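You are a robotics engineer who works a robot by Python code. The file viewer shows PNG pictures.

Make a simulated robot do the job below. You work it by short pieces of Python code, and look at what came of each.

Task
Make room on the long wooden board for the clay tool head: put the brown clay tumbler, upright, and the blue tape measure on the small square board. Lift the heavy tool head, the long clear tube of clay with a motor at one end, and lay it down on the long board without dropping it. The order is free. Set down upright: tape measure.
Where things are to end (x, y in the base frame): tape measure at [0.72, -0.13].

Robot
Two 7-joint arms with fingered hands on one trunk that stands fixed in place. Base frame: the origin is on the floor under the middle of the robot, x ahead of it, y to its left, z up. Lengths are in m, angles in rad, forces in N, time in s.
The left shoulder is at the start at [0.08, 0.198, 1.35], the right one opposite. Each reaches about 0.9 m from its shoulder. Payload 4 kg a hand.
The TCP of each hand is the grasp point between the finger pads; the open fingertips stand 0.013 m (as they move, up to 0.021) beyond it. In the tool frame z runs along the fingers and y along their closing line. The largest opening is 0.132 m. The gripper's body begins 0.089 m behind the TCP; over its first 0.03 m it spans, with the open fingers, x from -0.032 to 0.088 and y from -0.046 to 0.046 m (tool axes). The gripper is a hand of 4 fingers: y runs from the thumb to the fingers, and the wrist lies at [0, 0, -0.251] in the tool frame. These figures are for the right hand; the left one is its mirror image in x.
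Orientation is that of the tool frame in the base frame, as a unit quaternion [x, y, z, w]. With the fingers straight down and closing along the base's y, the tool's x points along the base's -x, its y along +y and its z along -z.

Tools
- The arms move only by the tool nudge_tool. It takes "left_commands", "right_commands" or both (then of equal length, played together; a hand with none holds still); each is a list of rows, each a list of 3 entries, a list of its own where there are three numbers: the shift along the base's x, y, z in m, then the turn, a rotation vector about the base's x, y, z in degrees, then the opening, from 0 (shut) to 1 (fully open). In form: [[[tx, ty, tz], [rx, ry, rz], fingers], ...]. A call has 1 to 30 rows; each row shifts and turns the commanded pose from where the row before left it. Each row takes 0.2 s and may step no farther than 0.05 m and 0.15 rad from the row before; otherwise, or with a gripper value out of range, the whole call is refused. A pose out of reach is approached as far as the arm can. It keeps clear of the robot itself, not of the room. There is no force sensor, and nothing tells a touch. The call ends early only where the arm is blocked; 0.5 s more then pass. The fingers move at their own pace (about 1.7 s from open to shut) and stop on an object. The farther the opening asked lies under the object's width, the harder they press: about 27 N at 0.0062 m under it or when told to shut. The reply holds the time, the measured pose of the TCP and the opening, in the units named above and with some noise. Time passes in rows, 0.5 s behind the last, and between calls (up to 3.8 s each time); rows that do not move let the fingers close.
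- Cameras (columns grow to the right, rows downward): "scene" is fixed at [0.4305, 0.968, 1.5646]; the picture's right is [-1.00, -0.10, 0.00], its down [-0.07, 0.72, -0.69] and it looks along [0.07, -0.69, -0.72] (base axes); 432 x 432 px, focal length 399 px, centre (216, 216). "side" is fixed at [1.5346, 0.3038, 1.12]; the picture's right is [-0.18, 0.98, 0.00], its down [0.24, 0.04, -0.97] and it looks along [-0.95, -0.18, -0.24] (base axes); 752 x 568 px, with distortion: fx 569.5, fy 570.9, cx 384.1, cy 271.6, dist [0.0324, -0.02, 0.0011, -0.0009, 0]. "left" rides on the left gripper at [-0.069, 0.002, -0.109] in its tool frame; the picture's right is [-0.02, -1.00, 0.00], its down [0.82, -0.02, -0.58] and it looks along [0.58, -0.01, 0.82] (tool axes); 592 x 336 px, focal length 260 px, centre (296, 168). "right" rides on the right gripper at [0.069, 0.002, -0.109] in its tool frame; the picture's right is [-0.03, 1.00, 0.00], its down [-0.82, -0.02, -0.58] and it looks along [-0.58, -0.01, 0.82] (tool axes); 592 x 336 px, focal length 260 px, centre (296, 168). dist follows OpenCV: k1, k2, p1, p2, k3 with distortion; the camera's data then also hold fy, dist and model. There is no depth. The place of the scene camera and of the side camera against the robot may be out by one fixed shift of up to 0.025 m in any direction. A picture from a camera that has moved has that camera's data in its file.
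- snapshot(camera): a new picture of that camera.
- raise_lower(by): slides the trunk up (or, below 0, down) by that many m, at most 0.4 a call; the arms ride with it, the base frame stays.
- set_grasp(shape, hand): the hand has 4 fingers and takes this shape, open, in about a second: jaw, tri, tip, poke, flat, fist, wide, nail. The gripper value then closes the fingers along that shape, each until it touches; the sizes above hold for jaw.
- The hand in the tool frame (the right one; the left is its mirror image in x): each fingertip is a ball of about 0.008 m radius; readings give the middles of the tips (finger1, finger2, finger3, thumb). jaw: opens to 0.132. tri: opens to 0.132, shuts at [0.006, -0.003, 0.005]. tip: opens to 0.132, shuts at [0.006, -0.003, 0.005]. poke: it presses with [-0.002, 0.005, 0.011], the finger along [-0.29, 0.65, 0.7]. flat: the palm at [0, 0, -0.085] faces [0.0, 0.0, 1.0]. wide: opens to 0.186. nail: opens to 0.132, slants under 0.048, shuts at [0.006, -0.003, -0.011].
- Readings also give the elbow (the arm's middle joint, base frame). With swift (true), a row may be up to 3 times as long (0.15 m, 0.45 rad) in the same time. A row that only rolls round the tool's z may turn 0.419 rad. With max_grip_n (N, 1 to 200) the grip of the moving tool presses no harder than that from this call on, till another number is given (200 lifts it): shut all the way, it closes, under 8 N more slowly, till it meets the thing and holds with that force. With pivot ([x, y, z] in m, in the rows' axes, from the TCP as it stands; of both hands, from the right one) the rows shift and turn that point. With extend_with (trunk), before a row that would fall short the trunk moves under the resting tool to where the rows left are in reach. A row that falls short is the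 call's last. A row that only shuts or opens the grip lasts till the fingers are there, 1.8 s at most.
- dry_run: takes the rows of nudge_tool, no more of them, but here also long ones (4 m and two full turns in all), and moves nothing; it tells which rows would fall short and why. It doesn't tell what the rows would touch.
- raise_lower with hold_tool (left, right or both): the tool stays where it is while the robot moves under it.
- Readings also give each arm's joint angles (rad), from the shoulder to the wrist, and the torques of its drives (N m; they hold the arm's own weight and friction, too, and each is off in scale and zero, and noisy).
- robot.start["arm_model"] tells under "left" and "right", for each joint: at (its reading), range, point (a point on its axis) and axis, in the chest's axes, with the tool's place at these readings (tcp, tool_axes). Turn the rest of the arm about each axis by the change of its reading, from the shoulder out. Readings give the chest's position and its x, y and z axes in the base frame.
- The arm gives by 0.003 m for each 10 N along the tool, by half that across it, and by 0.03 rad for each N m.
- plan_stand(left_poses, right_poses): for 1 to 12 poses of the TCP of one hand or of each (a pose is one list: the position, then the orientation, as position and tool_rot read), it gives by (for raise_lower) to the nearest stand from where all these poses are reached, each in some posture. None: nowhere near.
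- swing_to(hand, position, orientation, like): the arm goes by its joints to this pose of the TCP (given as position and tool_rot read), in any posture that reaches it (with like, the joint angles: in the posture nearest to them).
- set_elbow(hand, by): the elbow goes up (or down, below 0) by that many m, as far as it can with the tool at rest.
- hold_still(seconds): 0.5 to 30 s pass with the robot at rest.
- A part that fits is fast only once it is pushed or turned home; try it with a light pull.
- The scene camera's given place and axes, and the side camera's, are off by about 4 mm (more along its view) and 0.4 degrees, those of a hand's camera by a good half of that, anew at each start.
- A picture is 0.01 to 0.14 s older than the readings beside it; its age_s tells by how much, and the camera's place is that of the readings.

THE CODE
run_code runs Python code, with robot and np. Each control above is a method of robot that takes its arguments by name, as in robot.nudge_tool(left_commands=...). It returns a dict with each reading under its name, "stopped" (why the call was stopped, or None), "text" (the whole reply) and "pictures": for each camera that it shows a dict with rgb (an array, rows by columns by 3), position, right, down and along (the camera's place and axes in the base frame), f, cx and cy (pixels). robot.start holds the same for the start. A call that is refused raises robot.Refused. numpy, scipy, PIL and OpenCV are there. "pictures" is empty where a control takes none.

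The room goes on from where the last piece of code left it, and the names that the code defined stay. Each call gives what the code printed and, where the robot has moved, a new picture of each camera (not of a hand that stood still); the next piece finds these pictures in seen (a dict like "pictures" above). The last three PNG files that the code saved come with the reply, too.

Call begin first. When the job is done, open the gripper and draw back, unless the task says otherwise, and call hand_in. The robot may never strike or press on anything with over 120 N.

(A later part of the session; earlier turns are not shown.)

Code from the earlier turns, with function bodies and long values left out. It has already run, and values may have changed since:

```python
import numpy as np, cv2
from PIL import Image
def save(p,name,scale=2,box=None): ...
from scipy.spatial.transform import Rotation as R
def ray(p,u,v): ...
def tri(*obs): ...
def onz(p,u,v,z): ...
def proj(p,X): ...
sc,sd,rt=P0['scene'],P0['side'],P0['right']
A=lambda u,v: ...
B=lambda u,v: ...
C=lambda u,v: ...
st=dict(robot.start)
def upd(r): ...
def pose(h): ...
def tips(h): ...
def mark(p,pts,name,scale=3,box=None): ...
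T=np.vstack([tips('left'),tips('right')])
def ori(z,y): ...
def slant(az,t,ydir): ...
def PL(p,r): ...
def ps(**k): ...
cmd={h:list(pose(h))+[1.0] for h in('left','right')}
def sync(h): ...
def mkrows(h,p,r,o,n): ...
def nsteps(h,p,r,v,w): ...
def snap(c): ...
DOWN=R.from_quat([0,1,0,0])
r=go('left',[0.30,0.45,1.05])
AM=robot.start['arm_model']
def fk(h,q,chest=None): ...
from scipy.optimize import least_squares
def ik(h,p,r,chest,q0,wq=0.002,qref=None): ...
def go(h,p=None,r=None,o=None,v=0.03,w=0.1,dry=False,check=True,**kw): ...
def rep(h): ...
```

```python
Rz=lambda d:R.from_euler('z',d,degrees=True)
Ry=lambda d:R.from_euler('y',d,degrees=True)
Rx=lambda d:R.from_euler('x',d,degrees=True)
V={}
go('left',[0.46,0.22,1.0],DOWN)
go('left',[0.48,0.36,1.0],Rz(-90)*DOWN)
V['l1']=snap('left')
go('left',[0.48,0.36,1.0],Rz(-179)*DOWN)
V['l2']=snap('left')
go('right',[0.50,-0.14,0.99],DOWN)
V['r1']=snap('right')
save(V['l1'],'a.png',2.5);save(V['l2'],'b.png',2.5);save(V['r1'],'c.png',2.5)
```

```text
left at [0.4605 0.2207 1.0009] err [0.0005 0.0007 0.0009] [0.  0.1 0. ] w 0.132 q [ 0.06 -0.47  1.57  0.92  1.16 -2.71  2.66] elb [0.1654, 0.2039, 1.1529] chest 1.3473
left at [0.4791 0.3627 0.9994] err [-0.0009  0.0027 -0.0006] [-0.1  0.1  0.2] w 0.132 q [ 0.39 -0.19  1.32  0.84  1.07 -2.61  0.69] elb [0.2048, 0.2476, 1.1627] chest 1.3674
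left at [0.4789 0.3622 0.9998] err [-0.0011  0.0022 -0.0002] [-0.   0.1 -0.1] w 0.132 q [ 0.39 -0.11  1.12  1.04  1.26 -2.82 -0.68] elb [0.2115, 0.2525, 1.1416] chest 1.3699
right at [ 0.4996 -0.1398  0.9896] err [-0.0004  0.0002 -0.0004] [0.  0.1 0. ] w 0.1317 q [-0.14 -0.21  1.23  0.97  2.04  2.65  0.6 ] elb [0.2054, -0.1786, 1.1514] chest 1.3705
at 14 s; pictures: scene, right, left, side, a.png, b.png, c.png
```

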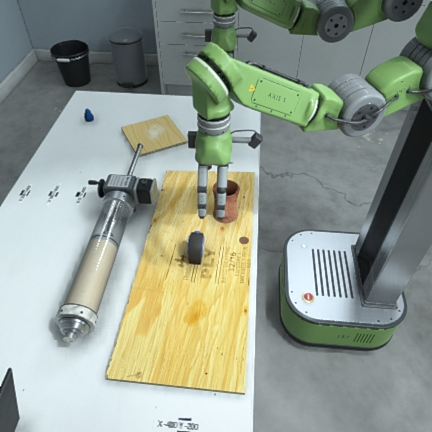

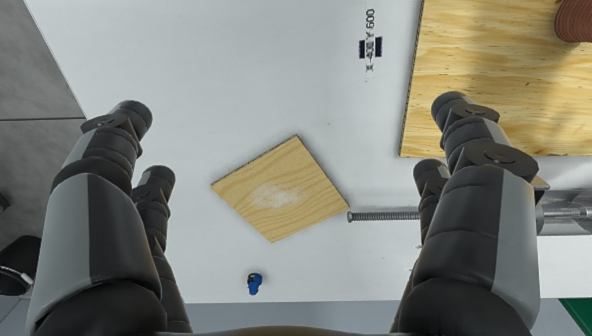

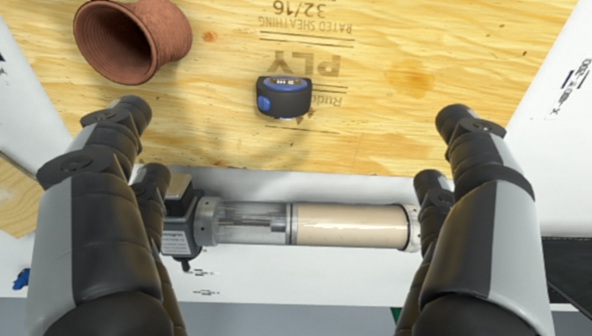

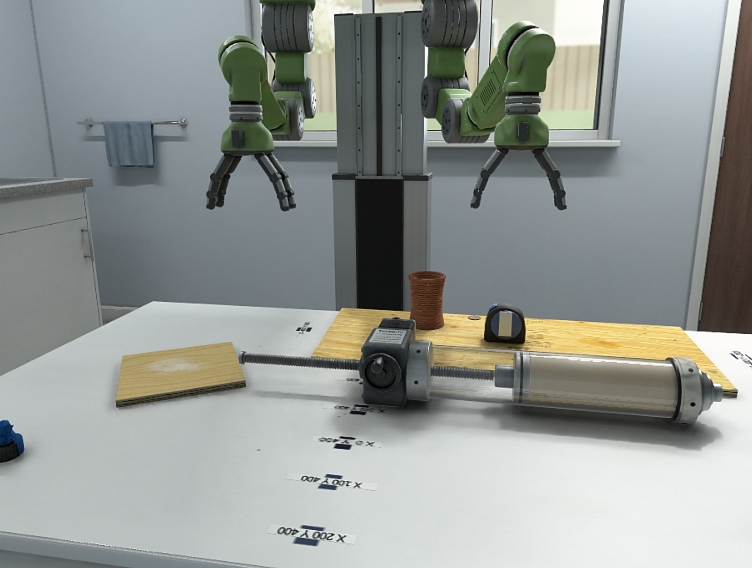

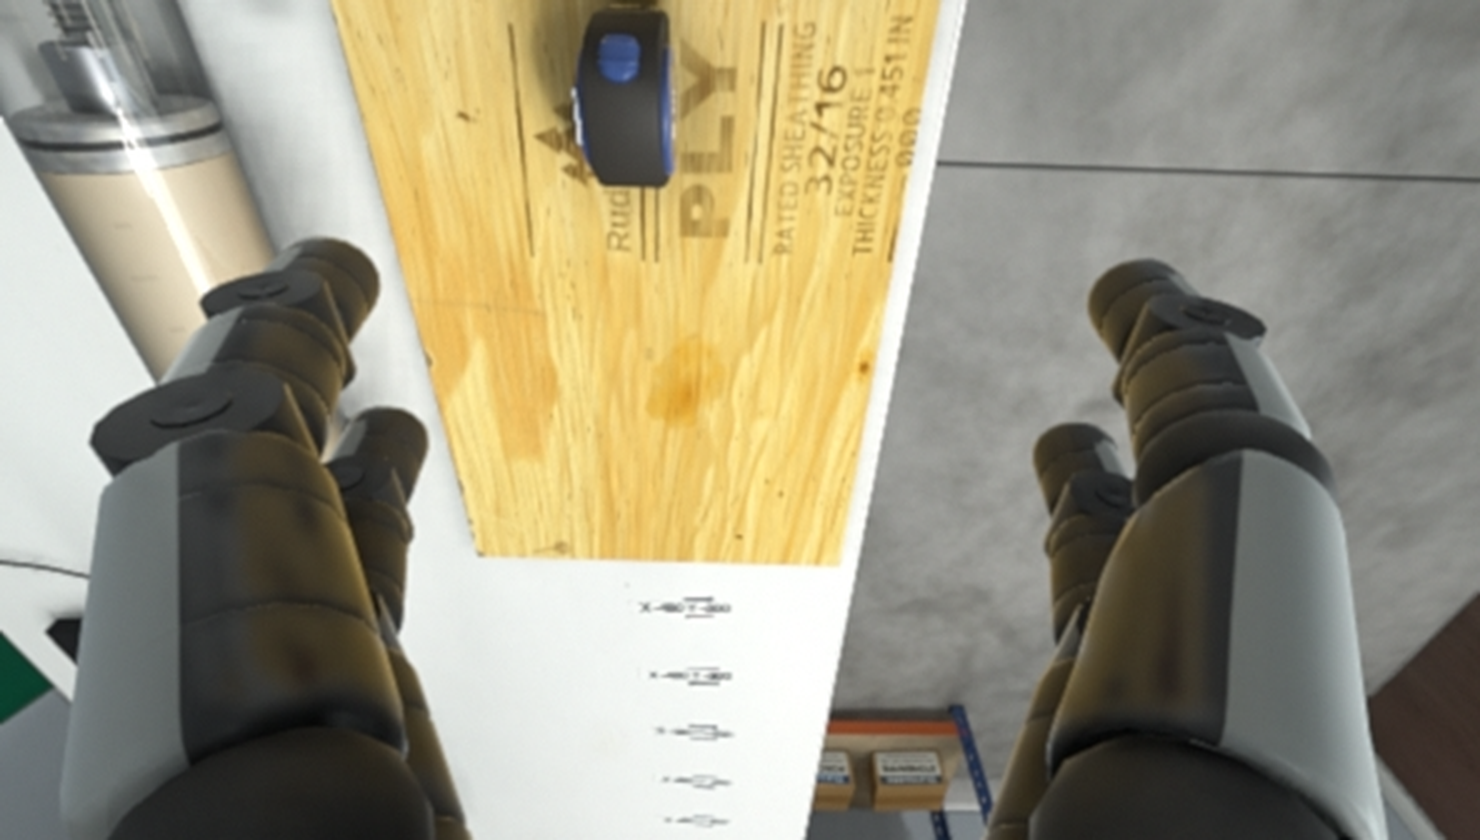

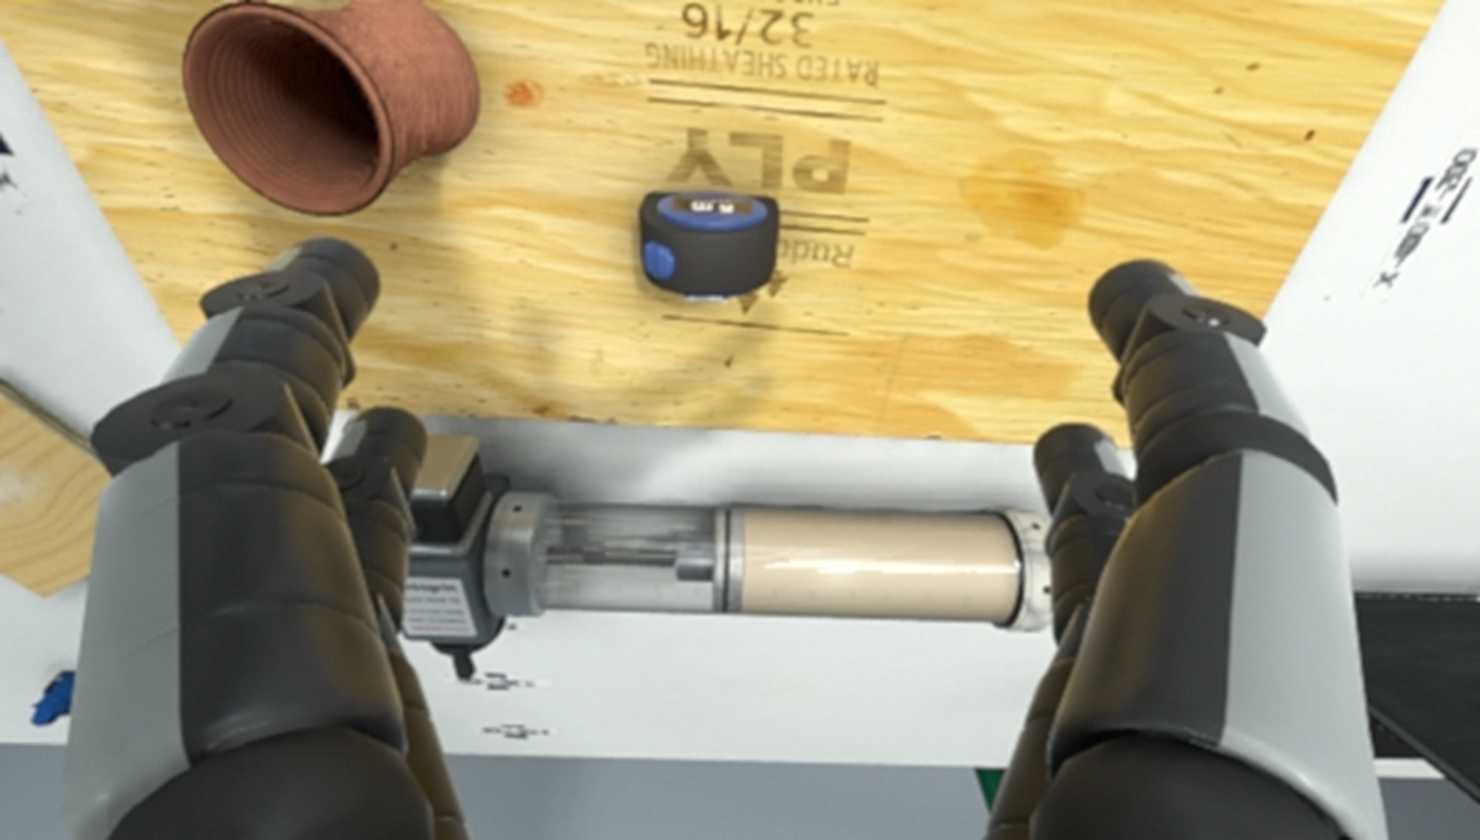

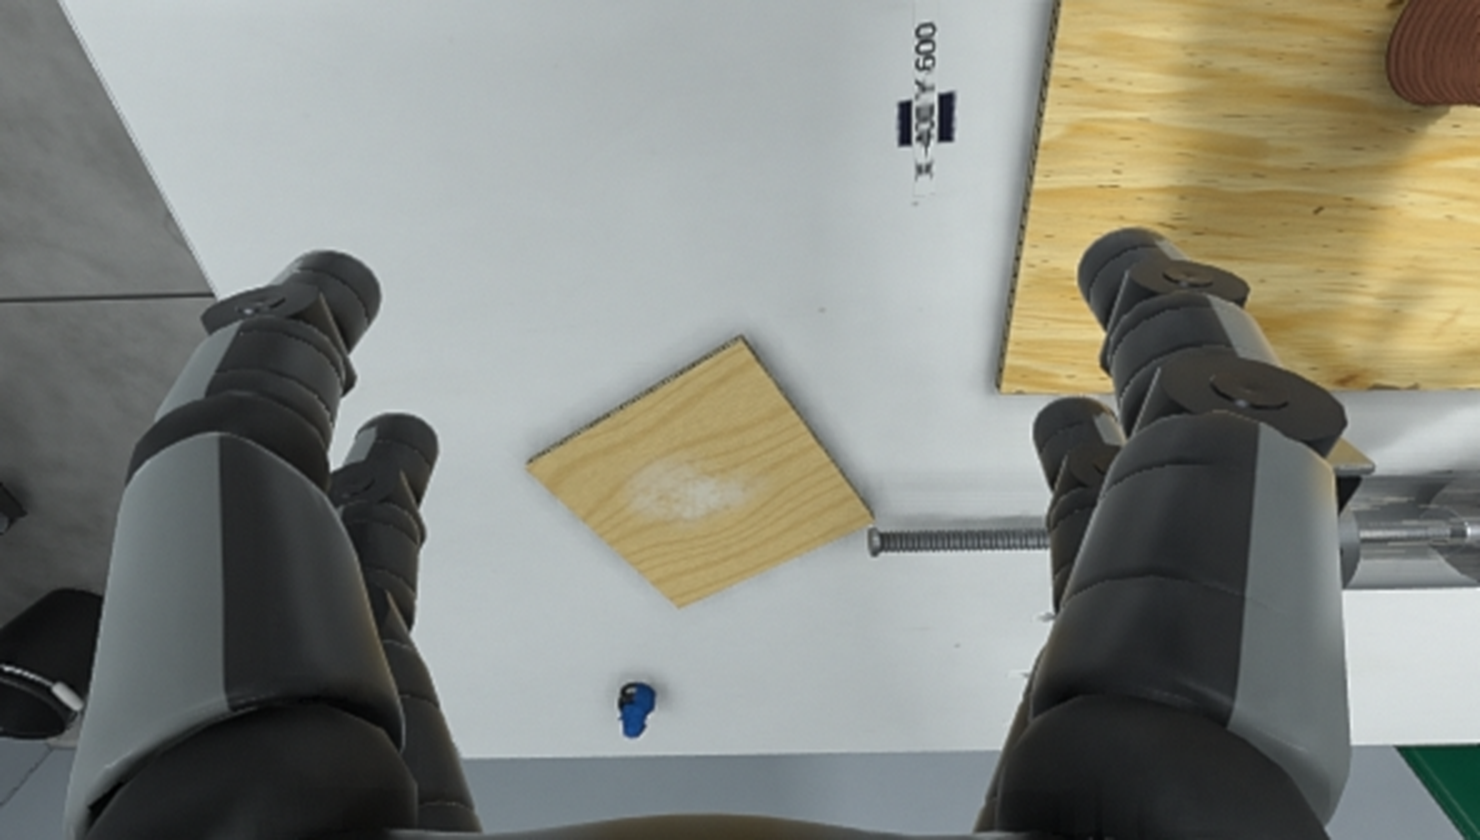

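```python
V['r0']=rt
cams={'sc':sc,'sd':sd,**V}
a=lambda u,v:('sc',u/3,80+v/3); b=lambda u,v:('sd',280+u/3,250+v/3); b2=lambda u,v:('sd',80+u/4,300+v/4)
hc=lambda n,u,v:(n,u/2.5,v/2.5)
LM={
'Lnr':[a(763,277),b(185,173),hc('r0',807,254)],
'Lfr':[a(499,273),hc('r0',820,587),hc('r1',1001,392)],
'Lnl':[a(735,938),b(1203,231),hc('l1',839,565)],
'Lfl':[a(318,893),b(1372,420),hc('l1',481,555)],
'Sn':[a(562,183),hc('r0',611,552),b2(608,168),hc('r1',741,340)],
'Sr':[a(503,105),hc('r0',451,633),b2(171,224),hc('r1',528,465)],
'Sf':[a(363,142),hc('r0',587,729),b2(144,402),hc('r1',680,608)],
'Sl':[a(424,224),hc('r0',737,667),b2(662,322),hc('r1',873,520)],
'coin':[a(731,481),b(581,203),hc('r0',1308,281)],
'rod':[a(421,197),hc('r0',727,696),b2(645,229),hc('r1',872,542)],
'knot':[a(667,446),hc('l2',523,94)],
'dot1':[a(619,881),hc('l1',738,537),hc('l2',1310,135)],
'dot2':[hc('l1',466,116),hc('l2',729,361),a(487,527)],
'btn':[hc('l1',619,58),hc('l2',658,260),b(640,170),hc('r0',1350,513)],
'mk':[a(658,249),hc('r0',730,418),hc('r1',926,120),b2(896,117)],
}
# fingertips seen in fixed cameras
FT=[('sd',T[6],280+97/6,130+402/6),('sd',T[7],280+133/6,130+391/6),('sd',T[5],280+490/6,130+412/6),('sd',T[3],280+772/6,130+382/6),('sd',T[0],280+1200/6,130+389/6),
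    ('sc',T[0],240+324/8,80+735/8),('sc',T[1],240+459/8,80+745/8)]
def adj(p,dt,dr):
    q=dict(p);Rr=R.from_rotvec(dr);q['position']=np.array(p['position'])+dt
    for k in('right','down','along'):q[k]=Rr.apply(p[k])
    return q
def adjh(p,x):
    M=np.c_[p['right'],p['down'],p['along']]
    return adj(p,M@x[:3],M@x[3:6])
names=list(LM)
X0=np.array([tri(*[(cams[c],u,v) for c,u,v in LM[n]])[0] for n in names])
def build(x):
    o={}
    o['sc']=adj(sc,x[0:3]+x[3:6],x[6:9]);o['sd']=adj(sd,x[0:3]+x[9:12],x[12:15])
    for k in V:o[k]=adjh(V[k],x[15:21] if k[0]=='l' else x[21:27])
    return o
sig=np.r_[[0.02]*3,[0.003]*3,[0.005]*3,[0.003]*3,[0.005]*3,[0.002]*3,[0.003]*3,[0.002]*3,[0.003]*3]
def res(x):
    o=build(x);X=x[27:].reshape(-1,3);e=[]
    for i,n in enumerate(names):
        for c,u,v in LM[n]: e+=list((proj(o[c],X[i])+0.0-[u,v])/0.7)
    for c,P_,u,v in FT: e+=list((proj(o[c],P_)-[u,v])/1.0)
    return np.r_[e,x[:27]/sig]
sol=least_squares(res,np.r_[np.zeros(27),X0.ravel()],loss='soft_l1')
CX=sol.x[:27];print(CX.round(4).reshape(-1,3),np.abs(sol.fun).max(),sol.fun.std())
PT={n:sol.x[27:].reshape(-1,3)[i] for i,n in enumerate(names)}
for n in PT:print(n,PT[n].round(4))
def cal(p,c):
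    if c=='scene':return adj(p,CX[0:3]+CX[3:6],CX[6:9])
    if c=='side':return adj(p,CX[0:3]+CX[9:12],CX[12:15])
    return adjh(p,CX[15:21] if c=='left' else CX[21:27])
def snap(c): return cal(robot.snapshot(camera=c)['pictures'][c],c)
K=build(sol.x)
```

```text
[[-0.0054  0.0113  0.003 ]
 [-0.0011  0.0007 -0.0005]
 [ 0.0053  0.0047 -0.0064]
 [ 0.001  -0.0005  0.0006]
 [-0.0041  0.0014  0.0003]
 [ 0.0002  0.0007 -0.0005]
 [-0.0009  0.0003 -0.0007]
 [ 0.0009  0.0026 -0.0007]
 [-0.0027 -0.0013 -0.0003]] 4.111136747219259 0.5656607850657197
Lnr [0.3834 0.0028 0.7524]
Lfr [0.6628 0.0231 0.752 ]
Lnl [0.3895 0.6829 0.7534]
Lfl [0.6715 0.6782 0.7535]
Sn [ 0.6193 -0.1408  0.7528]
Sr [ 0.714  -0.2921  0.7533]
Sf [ 0.8663 -0.1984  0.7544]
Sl [ 0.7692 -0.0479  0.753 ]
coin [0.406  0.288  0.7537]
rod [ 0.7603 -0.0557  0.7863]
knot [0.468  0.2537 0.7554]
dot1 [0.4705 0.6522 0.7541]
dot2 [0.6149 0.3597 0.7546]
btn [0.5263 0.3249 0.8172]
mk [ 0.5018 -0.0442  0.7421]
at 14 s; pictures: none, as the robot has not moved
```

```python
def circ(c,r,n=24,ax='z'):
    t=np.linspace(0,2*np.pi,n,endpoint=False)
    if ax=='z':return np.array(c)+r*np.c_[np.cos(t),np.sin(t),0*t]
    return np.array(c)+r*np.c_[np.cos(t),0*t,np.sin(t)]
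rim={'l2':[(183,70),(200,25),(245,2),(300,15),(355,65),(392,140),(380,192),(325,215),(260,195),(205,135)]}
obs=[hc('l2',*x) for x in rim['l2']]+[a(639,322),a(718,324),a(680,299),a(678,352),b(386,75),b(498,75),b(442,63)]
def f(x):
    e=[]
    for c,u,v in obs:
        pp=np.array([proj(K[c],q) for q in circ(x[:3],x[3],120)]);e.append(np.min(np.linalg.norm(pp-[u,v],axis=1)))
    return e
s_=least_squares(f,[0.47,0.195,0.855,0.035],diff_step=1e-3);print(s_.x,np.round(s_.fun,1))
TU=s_.x
print('base',onz(K['sd'],*b(441,238)[1:],0.753),onz(K['sd'],*b(390,226)[1:],0.753),onz(K['sd'],*b(493,228)[1:],0.753))
print('tape base l2',onz(K['l2'],642/2.5,192/2.5,0.753),onz(K['l2'],779/2.5,196/2.5,0.753))
print('tape base sd',onz(K['sd'],*b(613,273)[1:],0.753),onz(K['sd'],*b(735,280)[1:],0.753))
print('tape base sc',onz(K['sc'],*a(567,552)[1:],0.753),onz(K['sc'],*a(603,553)[1:],0.753))
print('tape l1',onz(K['l1'],594/2.5,8/2.5,0.76),onz(K['l1'],668/2.5,8/2.5,0.76),onz(K['l1'],598/2.5,185/2.5,0.80),onz(K['l1'],668/2.5,187/2.5,0.80))
pts=list(circ(TU[:3],TU[3]))+list(circ([TU[0],TU[1],0.753],0.032))
for x in(0.508,0.543):
    for y in (0.309,0.381):
        for z in(0.753,0.823):pts.append([x,y,z])
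mark(K['sd'],pts,'a.png',8,(390,255,550,355));mark(K['l2'],pts,'b.png',4,(50,0,350,150));mark(K['sc'],pts,'c.png',8,(170,165,270,280))
```

```text
[0.46357576 0.19821395 0.85457186 0.0350738 ] [0.3 0.4 1.1 0.7 1.6 0.5 0.3 0.7 1.1 0.6 0.1 0.2 0.2 0.  0.8 0.3 0.5]
base [0.4898 0.2016 0.753 ] [0.4724 0.1659 0.753 ] [0.4645 0.2329 0.753 ]
tape base l2 [0.5137 0.3098 0.753 ] [0.5127 0.3836 0.753 ]
tape base sd [0.534  0.3115 0.753 ] [0.5328 0.3835 0.753 ]
tape base sc [0.5429 0.3789 0.753 ] [0.5126 0.3771 0.753 ]
tape l1 [0.5451 0.3116 0.76  ] [0.5115 0.3106 0.76  ] [0.5428 0.3789 0.8   ] [0.5104 0.3789 0.8   ]
at 14 s; pictures: a.png, b.png, c.png
```

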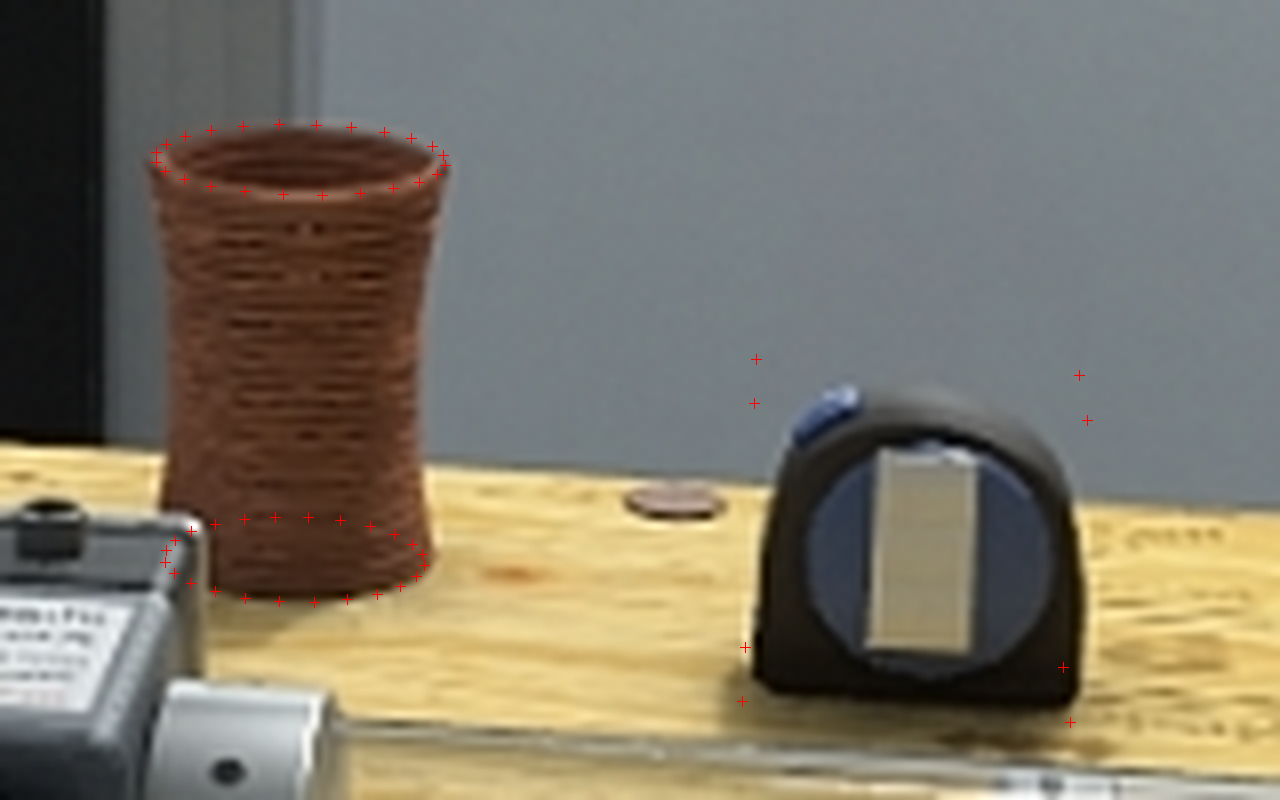

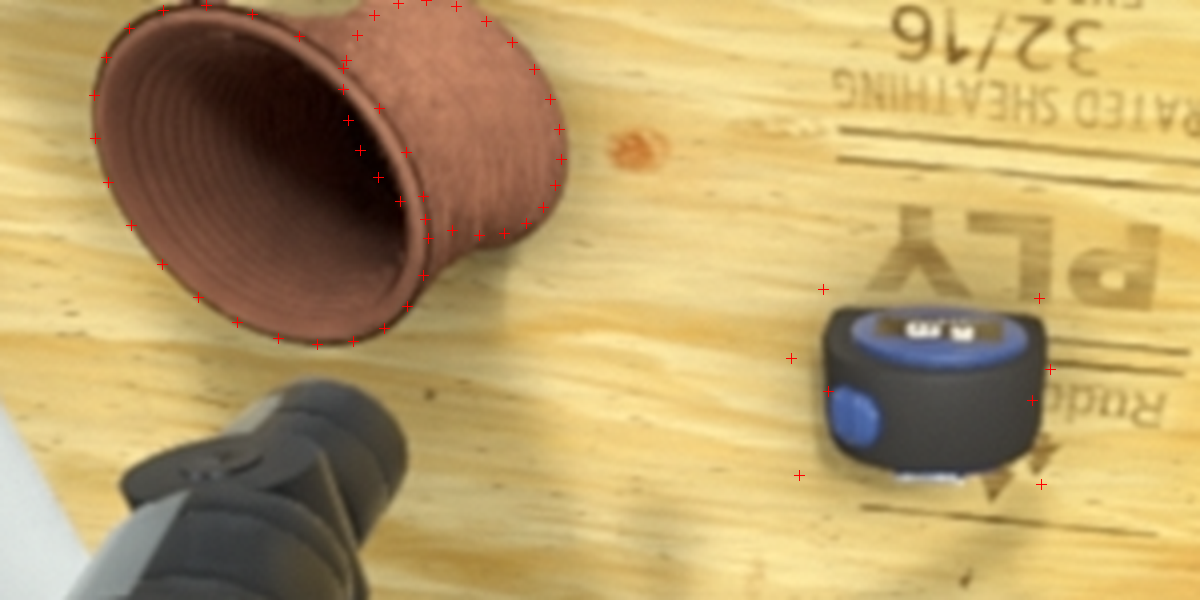

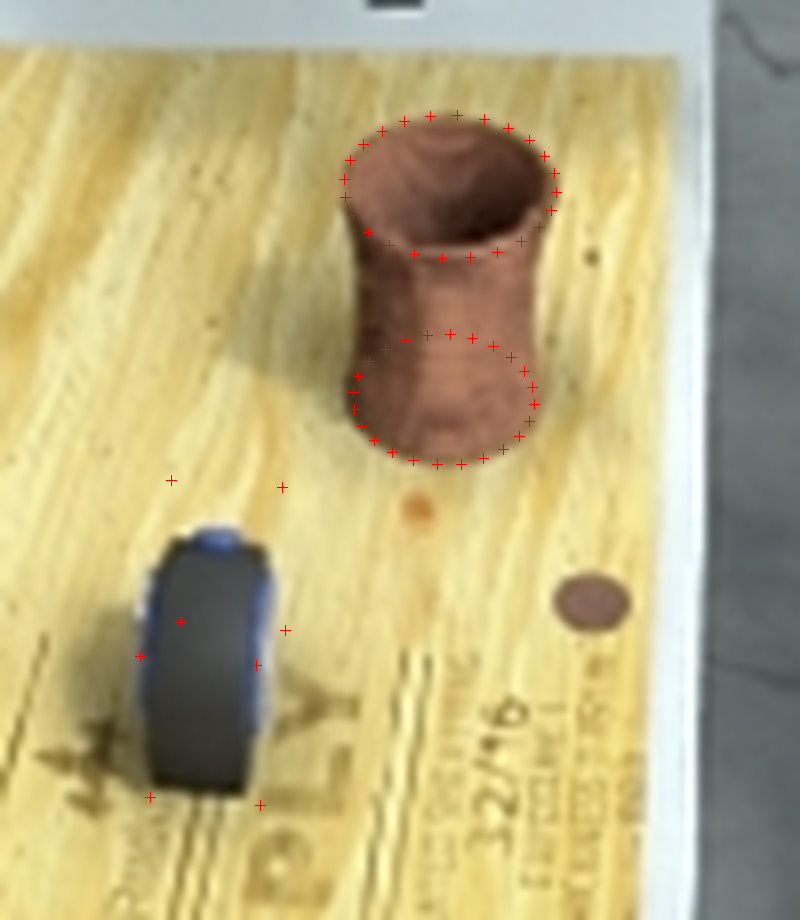

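```python
ims=[]
def handview(h='left',S=1500):
    p=snap('side');c,r_=pose(h)
    ys=np.arange(-0.11,0.11,1/S);zs=np.arange(-0.13,0.04,1/S)
    Y,Z=np.meshgrid(ys,zs)
    Pw=c+r_.apply(np.c_[np.full(Y.size,0.018),Y.ravel(),Z.ravel()])
    Xc=(Pw-p['position'])@np.c_[p['right'],p['down'],p['along']]
    Kk=np.array([[p['f'],0,p['cx']],[0,p['fy'],p['cy']],[0,0,1]])
    uv=cv2.projectPoints(Xc,np.zeros(3),np.zeros(3),Kk,np.array(p['dist']))[0][:,0].astype(np.float32)-0.5
    im=cv2.remap(p['rgb'],uv[:,0].reshape(Y.shape),uv[:,1].reshape(Y.shape),cv2.INTER_CUBIC)
    im=np.clip(im*1.5,0,255).astype(np.uint8)
    for y in np.arange(-0.1,0.101,0.02):
        for z in np.arange(-0.12,0.021,0.02):
            cv2.circle(im,(int((y+0.11)*S),int((z+0.13)*S)),1 if abs(z)>1e-6 and abs(y)>1e-6 else 2,(255,0,0),-1)
    return im
for o in(1.0,0.75,0.55,0.4,0.27,0.0):
    go('left',o=o);ims.append(handview(S=2200));print(st['left_fingertips'])
Image.fromarray(np.vstack([np.hstack(ims[:3]),np.hstack(ims[3:])])).save('a.png')
go('left',o=0.6)
```

```text
left at [0.48   0.3592 0.9996] err [ 0.     -0.0008 -0.0004] [-0.   0.1 -0.1] w 0.132 q [ 0.39 -0.11  1.12  1.04  1.26 -2.82 -0.68] elb [0.2115, 0.2525, 1.1416] chest 1.3705
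[[-0.0186, 0.0745, 0.0048], [0.0179, 0.0738, 0.0052], [0.0184, -0.0741, 0.0047], [-0.0179, -0.0737, 0.0043]]
left at [0.4802 0.3592 0.9995] err [ 0.0002 -0.0008 -0.0005] [-0.   0.1 -0.1] w 0.0963 q [ 0.39 -0.11  1.12  1.04  1.26 -2.82 -0.68] elb [0.2115, 0.2525, 1.1416] chest 1.3705
[[-0.0173, 0.0568, 0.0051], [0.018, 0.0568, 0.0051], [0.0182, -0.0571, 0.0056], [-0.0187, -0.0565, 0.0051]]
left at [0.4802 0.3592 0.9994] err [ 0.0002 -0.0008 -0.0006] [-0.   0.1 -0.1] w 0.0727 q [ 0.39 -0.11  1.12  1.04  1.26 -2.82 -0.68] elb [0.2115, 0.2525, 1.1416] chest 1.3705
[[-0.0181, 0.0443, 0.0048], [0.019, 0.0432, 0.0049], [0.0178, -0.0433, 0.0052], [-0.0176, -0.0448, 0.0056]]
left at [0.4802 0.3592 0.9995] err [ 0.0002 -0.0008 -0.0005] [-0.   0.1 -0.1] w 0.0511 q [ 0.39 -0.11  1.12  1.04  1.26 -2.82 -0.68] elb [0.2115, 0.2525, 1.1416] chest 1.3705
[[-0.0188, 0.0342, 0.004], [0.0179, 0.0337, 0.005], [0.0174, -0.0343, 0.0057], [-0.0175, -0.0336, 0.0055]]
left at [0.4802 0.3592 0.9994] err [ 0.0002 -0.0008 -0.0006] [-0.   0.1 -0.1] w 0.0316 q [ 0.39 -0.11  1.12  1.04  1.26 -2.82 -0.68] elb [0.2115, 0.2525, 1.1416] chest 1.3705
[[-0.0176, 0.0201, 0.0039], [0.0183, 0.02, 0.0039], [0.0179, -0.0201, 0.0036], [-0.0186, -0.0216, 0.0037]]
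left at [0.4802 0.3592 0.9995] err [ 0.0002 -0.0008 -0.0005] [-0.   0.1 -0.1] w 0.0 q [ 0.39 -0.11  1.12  1.04  1.26 -2.82 -0.68] elb [0.2115, 0.2525, 1.1416] chest 1.3705
[[-0.0177, 0.0077, 0.0044], [0.0185, 0.0052, 0.0043], [0.0176, -0.0046, 0.0042], [-0.0181, -0.004, 0.0056]]
left at [0.4802 0.3592 0.9995] err [ 0.0002 -0.0008 -0.0005] [-0.   0.1 -0.1] w 0.0783 q [ 0.39 -0.11  1.12  1.04  1.26 -2.82 -0.68] elb [0.2115, 0.2525, 1.1416] chest 1.3705
at 22 s; pictures: scene, left, side, a.png
```

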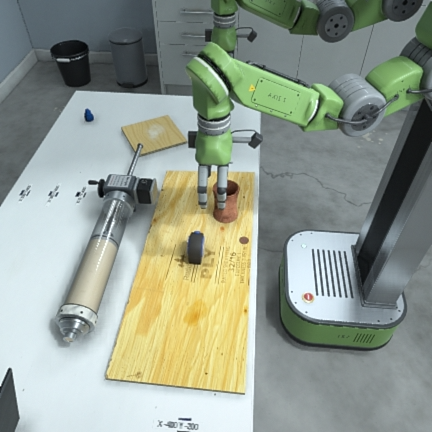

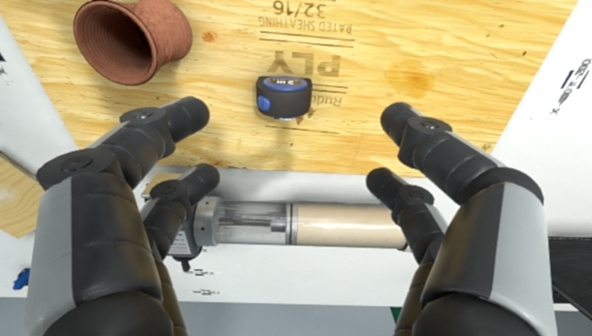

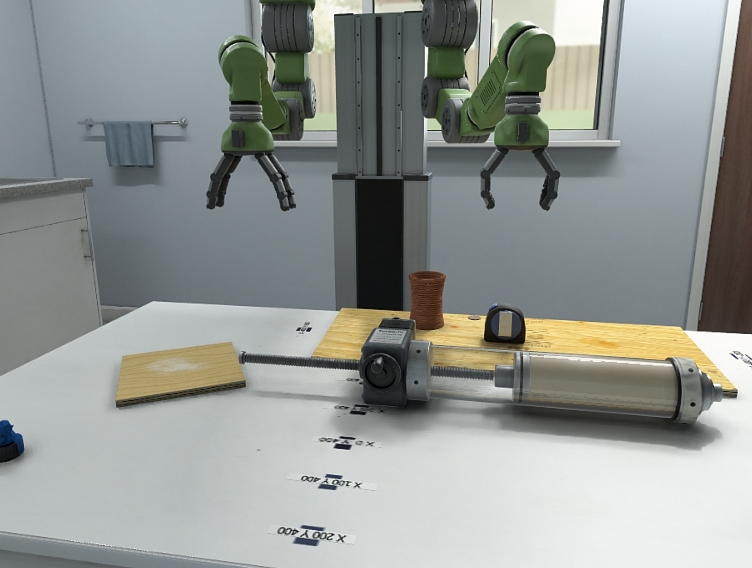

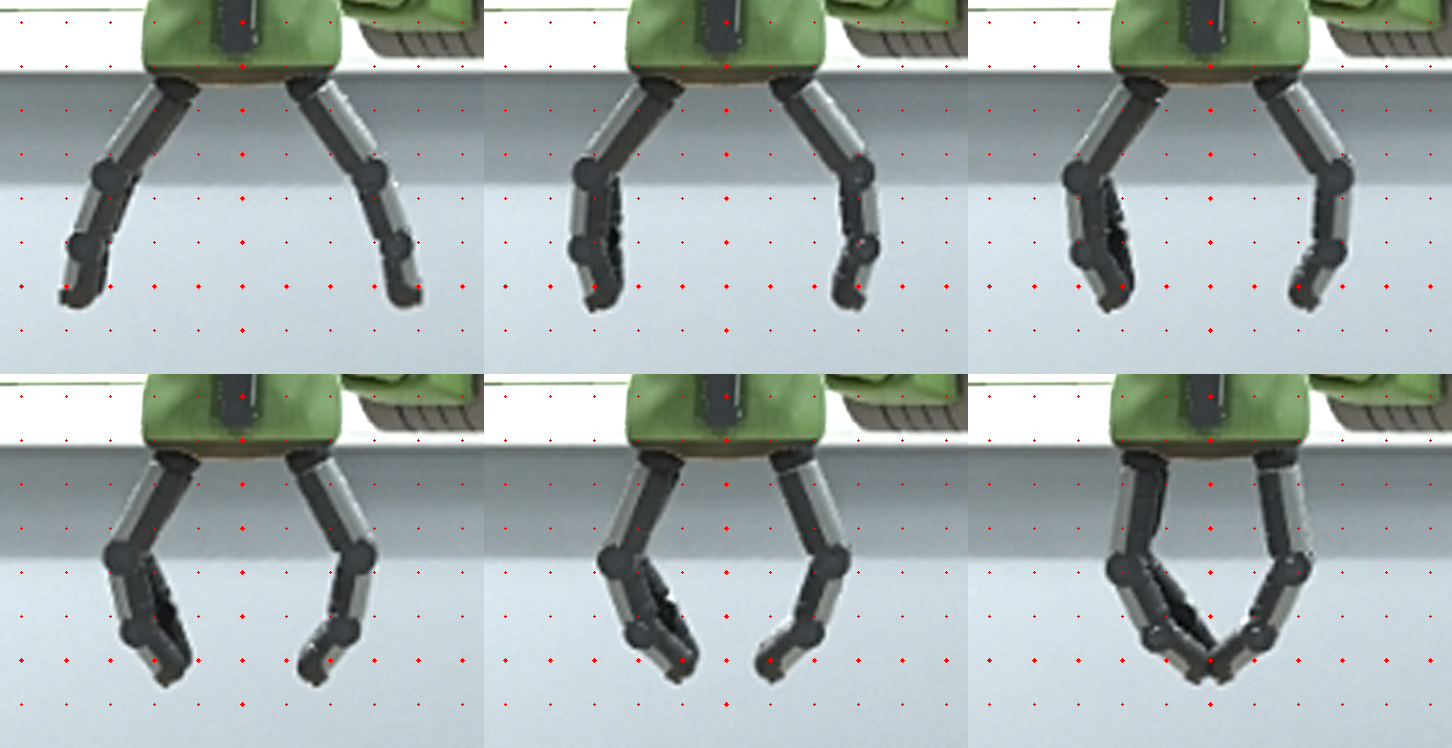

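```python
rng=np.random.default_rng(0)
def sols(h,p,r,chest,n=14):
    rg=np.array(AM[h]['range']);out=[]
    for i in range(n):
        q0=rng.uniform(rg[:,0],rg[:,1]);q0[:4]=[0,0.5,0.5,0.6]
        q,e=ik(h,p,r,chest,q0,wq=1e-4)
        if e<0.002 and not any(np.abs(q[4:]-o[4:]).max()<0.8 for o in out):out.append(q)
    return out
def path_ik(h,q,wps,chest,show=True):
    q=np.array(q);p0,r0,_,_=fk(h,q,chest if np.isscalar(chest) else chest[0])
    for i,(p,r) in enumerate(wps):
        em=0
        for s in np.linspace(0,1,6)[1:]:
            q,e=ik(h,p0+(np.array(p)-p0)*s,R.from_rotvec((r*r0.inv()).as_rotvec()*s)*r0,chest,q);em=max(em,e)
        p0,r0=np.array(p),r
        if show:print(i,np.round(p,3),'q',q.round(2),'emax',round(em,4),'elb',fk(h,q,chest)[2][3].round(2))
    return q
for ch in(1.2,1.1):
  for nm,yd in(('upper',1),('lower',-1)):
    rp=slant(-90,30,[yd,0,0])
    for q in sols('left',[0.527,0.346,0.79],rp,ch):
        print(ch,nm,q.round(2))
        path_ik('left',q,[([0.527,0.346,0.93],rp),([0.66,0.1,0.93],Rz(45)*rp),([0.72,-0.13,0.85],Rz(90)*rp),([0.72,-0.13,0.79],Rz(90)*rp)],ch)
```

```text
1.2 upper [0.55 0.37 0.58 0.84 2.43 2.76 1.56]
0 [0.527 0.346 0.93 ] q [0.55 0.36 1.38 0.08 2.37 2.84 1.5 ] emax 0.0 elb [0.27 0.31 1.11]
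1 [0.66 0.1  0.93] q [-0.01  0.83 -0.21  1.75  2.37  2.69  2.98] emax 0.0276 elb [0.33 0.19 0.97]
2 [ 0.72 -0.13  0.85] q [-0.4   0.92 -0.21  1.67  1.67  2.84  2.98] emax 0.3001 elb [0.33 0.09 0.99]
3 [ 0.72 -0.13  0.79] q [-0.38  0.86 -0.21  1.67  1.72  2.84  2.98] emax 0.3221 elb [0.32 0.1  0.98]
1.2 upper [ 0.55  0.3   1.17  0.05  1.26 -2.25  0.3 ]
0 [0.527 0.346 0.93 ] q [ 0.55  0.37  1.39  0.05  1.76 -2.82  0.89] emax 0.0 elb [0.27 0.31 1.11]
1 [0.66 0.1  0.93] q [-0.02  0.16  1.34  0.49  0.98 -1.94  1.51] emax 0.0 elb [0.28 0.19 1.06]
2 [ 0.72 -0.13  0.85] q [-0.57  0.9   0.46  0.24  0.09 -1.37  2.59] emax 0.0 elb [0.34 0.03 1.1 ]
3 [ 0.72 -0.13  0.79] q [-0.57  1.    0.2   0.24  0.   -1.19  2.58] emax 0.0 elb [0.34 0.03 1.08]
1.2 lower [ 0.55  0.36  0.59  0.84  2.44  2.76 -1.58]
0 [0.527 0.346 0.93 ] q [ 0.55  0.36  1.38  0.07  2.37  2.84 -1.64] emax 0.0 elb [0.27 0.31 1.11]
1 [0.66 0.1  0.93] q [-0.02  0.29  0.9   0.98  2.74  2.18  0.18] emax 0.0 elb [0.3  0.19 1.01]
2 [ 0.72 -0.13  0.85] q [-0.57  0.93  0.22  0.56  2.42  1.5   1.73] emax 0.0 elb [0.34 0.04 1.06]
3 [ 0.72 -0.13  0.79] q [-0.57  1.01  0.04  0.46  2.48  1.28  1.87] emax 0.0 elb [0.34 0.03 1.06]
1.2 lower [ 0.55  0.3   1.17  0.05  1.26 -2.25 -2.84]
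0 [0.527 0.346 0.93 ] q [ 0.55  0.37  1.39  0.05  1.76 -2.82 -2.26] emax 0.0 elb [0.27 0.31 1.11]
1 [0.66 0.1  0.93] q [-0.02  0.16  1.34  0.49  0.98 -1.94 -1.63] emax 0.0 elb [0.28 0.19 1.06]
2 [ 0.72 -0.13  0.85] q [-0.57  0.9   0.46  0.24  0.09 -1.37 -0.56] emax 0.0 elb [0.34 0.03 1.1 ]
3 [ 0.72 -0.13  0.79] q [-0.57  1.    0.2   0.24  0.   -1.19 -0.56] emax 0.0 elb [0.34 0.03 1.08]
1.1 upper [ 0.55  0.32  1.35  0.07  1.57 -2.62  0.68]
0 [0.527 0.346 0.93 ] q [ 0.54  0.38  1.54  0.05  1.84 -2.84  1.02] emax 0.0509 elb [0.26 0.3  1.04]
1 [0.66 0.1  0.93] q [-0.02  0.35  1.39  0.42  1.13 -2.19  1.72] emax 0.0156 elb [0.3  0.19 1.01]
2 [ 0.72 -0.13  0.85] q [-0.57  0.94  0.61  0.26  0.21 -1.62  2.62] emax 0.0 elb [0.34 0.03 1.03]
3 [ 0.72 -0.13  0.79] q [-0.57  0.89  0.53  0.28  0.15 -1.49  2.6 ] emax 0.0 elb [0.34 0.04 1.  ]
1.1 upper [0.55 0.3  1.22 0.3  2.37 2.84 1.5 ]
0 [0.527 0.346 0.93 ] q [0.54 0.38 1.54 0.05 2.42 2.84 1.6 ] emax 0.0509 elb [0.26 0.3  1.04]
1 [0.66 0.1  0.93] q [-0.02  0.67  0.48  1.32  2.32  2.78  2.98] emax 0.0156 elb [0.35 0.19 0.93]
2 [ 0.72 -0.13  0.85] q [-0.45  1.03 -0.21  1.67  1.57  2.84  2.98] emax 0.27 elb [0.34 0.07 0.92]
3 [ 0.72 -0.13  0.79] q [-0.42  0.96 -0.21  1.67  1.63  2.84  2.98] emax 0.287 elb [0.33 0.08 0.9 ]
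1.1 lower [ 0.55  0.31  1.3   0.16  2.48  2.7  -1.54]
0 [0.527 0.346 0.93 ] q [ 0.54  0.38  1.54  0.05  2.42  2.84 -1.54] emax 0.0509 elb [0.26 0.3  1.04]
1 [0.66 0.1  0.93] q [-0.02  0.42  1.1   0.78  2.6   2.4   0.08] emax 0.0156 elb [0.32 0.19 0.97]
2 [ 0.72 -0.13  0.85] q [-0.57  0.96  0.38  0.57  2.32  1.76  1.56] emax 0.0 elb [0.34 0.03 1.  ]
3 [ 0.72 -0.13  0.79] q [-0.57  0.92  0.3   0.58  2.38  1.62  1.66] emax 0.0 elb [0.34 0.03 0.97]
1.1 lower [ 0.55  0.31  1.33  0.11  1.6  -2.66 -2.43]
0 [0.527 0.346 0.93 ] q [ 0.54  0.38  1.54  0.05  1.84 -2.84 -2.12] emax 0.0509 elb [0.26 0.3  1.04]
1 [0.66 0.1  0.93] q [-0.02  0.35  1.39  0.42  1.13 -2.19 -1.42] emax 0.0156 elb [0.3  0.19 1.01]
2 [ 0.72 -0.13  0.85] q [-0.57  0.94  0.61  0.26  0.21 -1.62 -0.52] emax 0.0 elb [0.34 0.03 1.03]
3 [ 0.72 -0.13  0.79] q [-0.57  0.89  0.53  0.28  0.15 -1.49 -0.54] emax 0.0 elb [0.34 0.04 1.  ]
at 22 s; pictures: none, as the robot has not moved
```

```python
def trunk(by,hold='both'):
    kw={'hold_tool':hold} if hold else {}
    r=upd(robot.raise_lower(by=float(by),**kw))
    t=[l for l in r['text'].split('\n') if ':' not in l or 'short' in l]
    print('trunk',st['chest position'],t)
    for h in('left','right'):
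        if hold not in('both',h) or np.linalg.norm(pose(h)[0]-cmd[h][0])>0.01: sync(h)
        rep(h)
    return r
rpark=Rz(-35)*Ry(-50)*DOWN
go('right',[0.60,-0.46,1.02],rpark)
rp=slant(-90,30,[1,0,0])
go('left',[0.527,0.36,0.94],rp)
trunk(1.24-st['chest position'][2])
```

```text
right at [ 0.5984 -0.4594  1.021 ] err [-0.0016  0.0006  0.001 ] [0.1 0.  0.1] w 0.1317 q [ 0.4  -0.09  0.63  1.51  2.57  1.4   1.37] elb [0.1722, -0.2348, 1.0768] chest 1.3702
left at [0.5276 0.361  0.9405] err [0.0006 0.001  0.0005] [-0.4  0.1  0.1] w 0.0788 q [ 0.58  0.34  0.98  0.23  1.3  -2.3   0.32] elb [0.2696, 0.3205, 1.2029] chest 1.3702
trunk [0.0033, 0.0013, 1.3103] []
left at [0.5289 0.361  0.9414] err [0.0019 0.001  0.0014] [-0.2  0.2  0. ] w 0.0788 q [ 0.58  0.32  1.16  0.18  1.44 -2.49  0.5 ] elb [0.269, 0.3213, 1.1698] chest 1.3103
right at [ 0.5981 -0.4598  1.0214] err [-0.0019  0.0002  0.0014] [-0.1  0.1  0.2] w 0.1317 q [ 0.4  -0.01  0.62  1.61  2.49  1.64  1.25] elb [0.1947, -0.2475, 1.0261] chest 1.3103
at 32 s; pictures: scene, right, left, side
```

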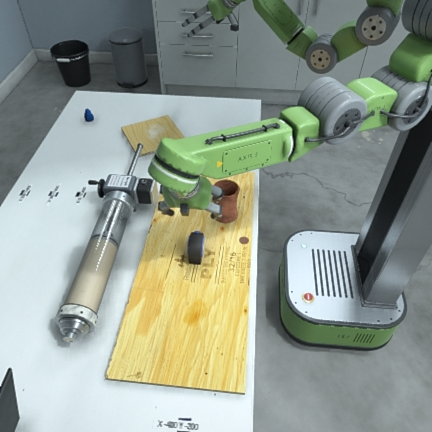

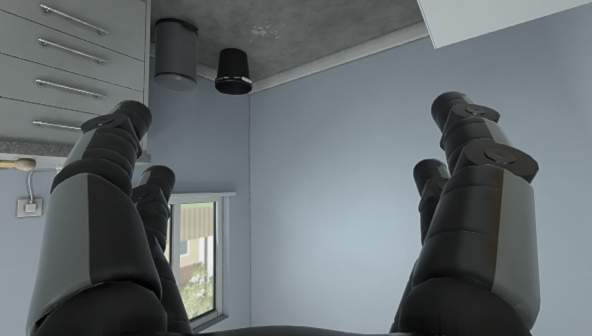

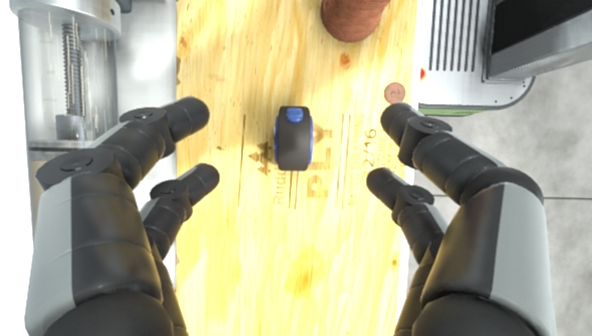

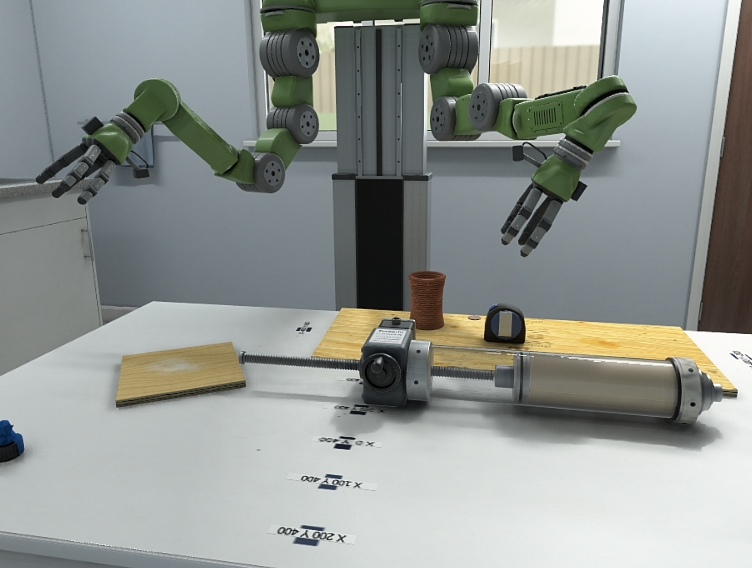

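```python
r=upd(robot.raise_lower(by=-0.07,hold_tool='both'));print(r['text'])
p=snap('left')
pts=[[0.527+dx,0.346+dy,0.79] for dx in(-0.018,0,0.018) for dy in(-0.036,0,0.036)]
mark(p,pts,'a.png',7,(230,80,360,200))
```

```text
clock: 35.2
left_position: [0.5289, 0.3613, 0.9418]
left_tool_rot: [0.682, 0.683, -0.185, 0.183]
left_width: 0.0788
left_shape: jaw
left_fingertips: [[-0.0184, 0.0463, 0.0052], [0.019, 0.0481, 0.0044], [0.0179, -0.0482, 0.0051], [-0.0179, -0.0481, 0.0051]]
left_joint angles: [0.576, 0.354, 1.285, 0.093, 1.58, -2.642, 0.665]
left_joint torques: [1.31, 15.13, 12.2, 5.97, 0.47, 0.25, -0.12]
left_elbow: [0.264, 0.3183, 1.1471]
right_position: [0.5979, -0.4599, 1.0217]
right_tool_rot: [0.271, 0.865, -0.127, 0.403]
right_width: 0.1317
right_shape: jaw
right_fingertips: [[0.0186, 0.0737, 0.0049], [-0.0185, 0.0741, 0.0052], [-0.0181, -0.0745, 0.0049], [0.0188, -0.0739, 0.0051]]
right_joint angles: [0.403, 0.098, 0.616, 1.676, 2.4, 1.848, 1.126]
right_joint torques: [-0.36, 13.35, 11.45, 5.7, -0.1, -0.61, -0.07]
right_elbow: [0.2211, -0.2566, 0.9844]
right hand out of reach, approached as far as the arm can: row 1
trunk travel left (down, up): [-0.666, 0.174]
chest position: [0.0034, 0.0009, 1.2571]
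chest axes: [[1.0, 0.0, -0.0025], [0.0, 1.0, -0.0003], [0.0025, 0.0003, 1.0]]
at 35 s; pictures: scene, side, a.png
```

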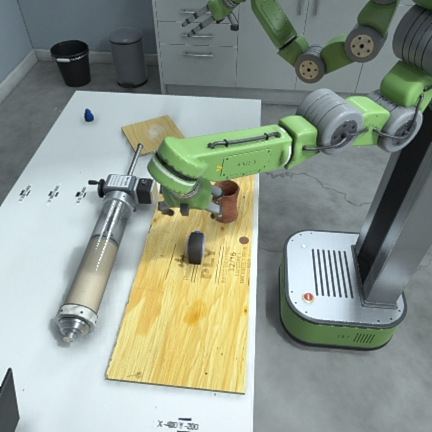

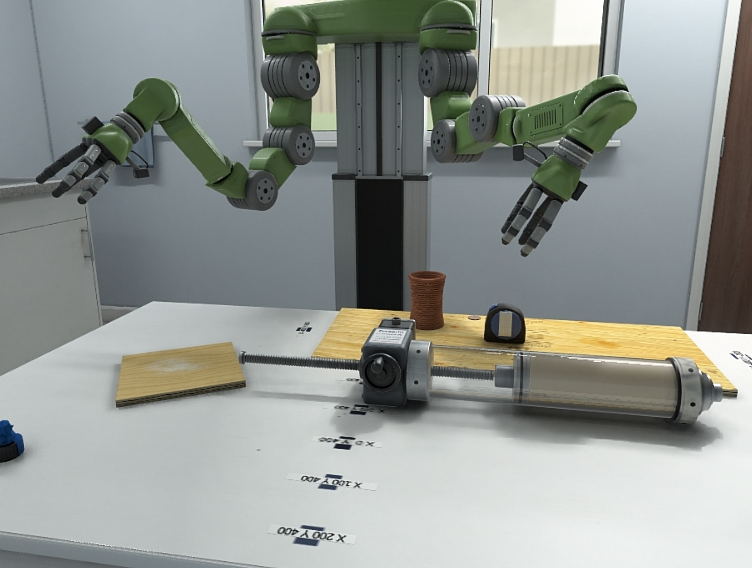

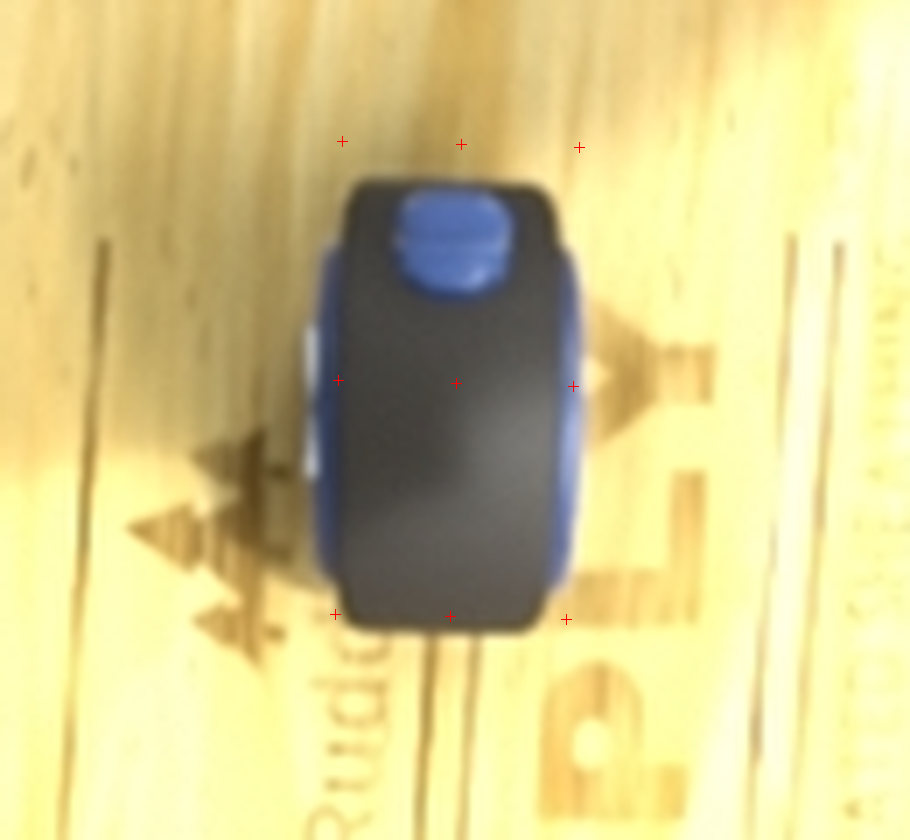

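```python
sync('right')
zt=rp.apply([0,0,1])
G=np.array([0.5283,0.3478,0.789])-0.005*zt
go('left',G-0.09*zt,rp,v=0.02)
go('left',G,rp,v=0.012)
p=snap('side');save(p,'a.png',5,(430,230,610,370))
```

```text
left at [0.5291 0.3953 0.8723] err [0.0008 0.     0.001 ] [-0.3  0.1 -0.1] w 0.0788 q [ 0.63  0.45  0.92  0.28  1.46 -2.52  0.48] elb [0.2768, 0.343, 1.1027] chest 1.2539
left at [0.5292 0.35   0.7942] err [ 0.0009 -0.0003  0.0009] [-0.2  0.  -0. ] w 0.0788 q [ 0.56  0.33  0.79  0.44  1.3  -2.31  0.34] elb [0.2674, 0.3157, 1.0536] chest 1.2548
at 39 s; pictures: scene, left, side, a.png
```

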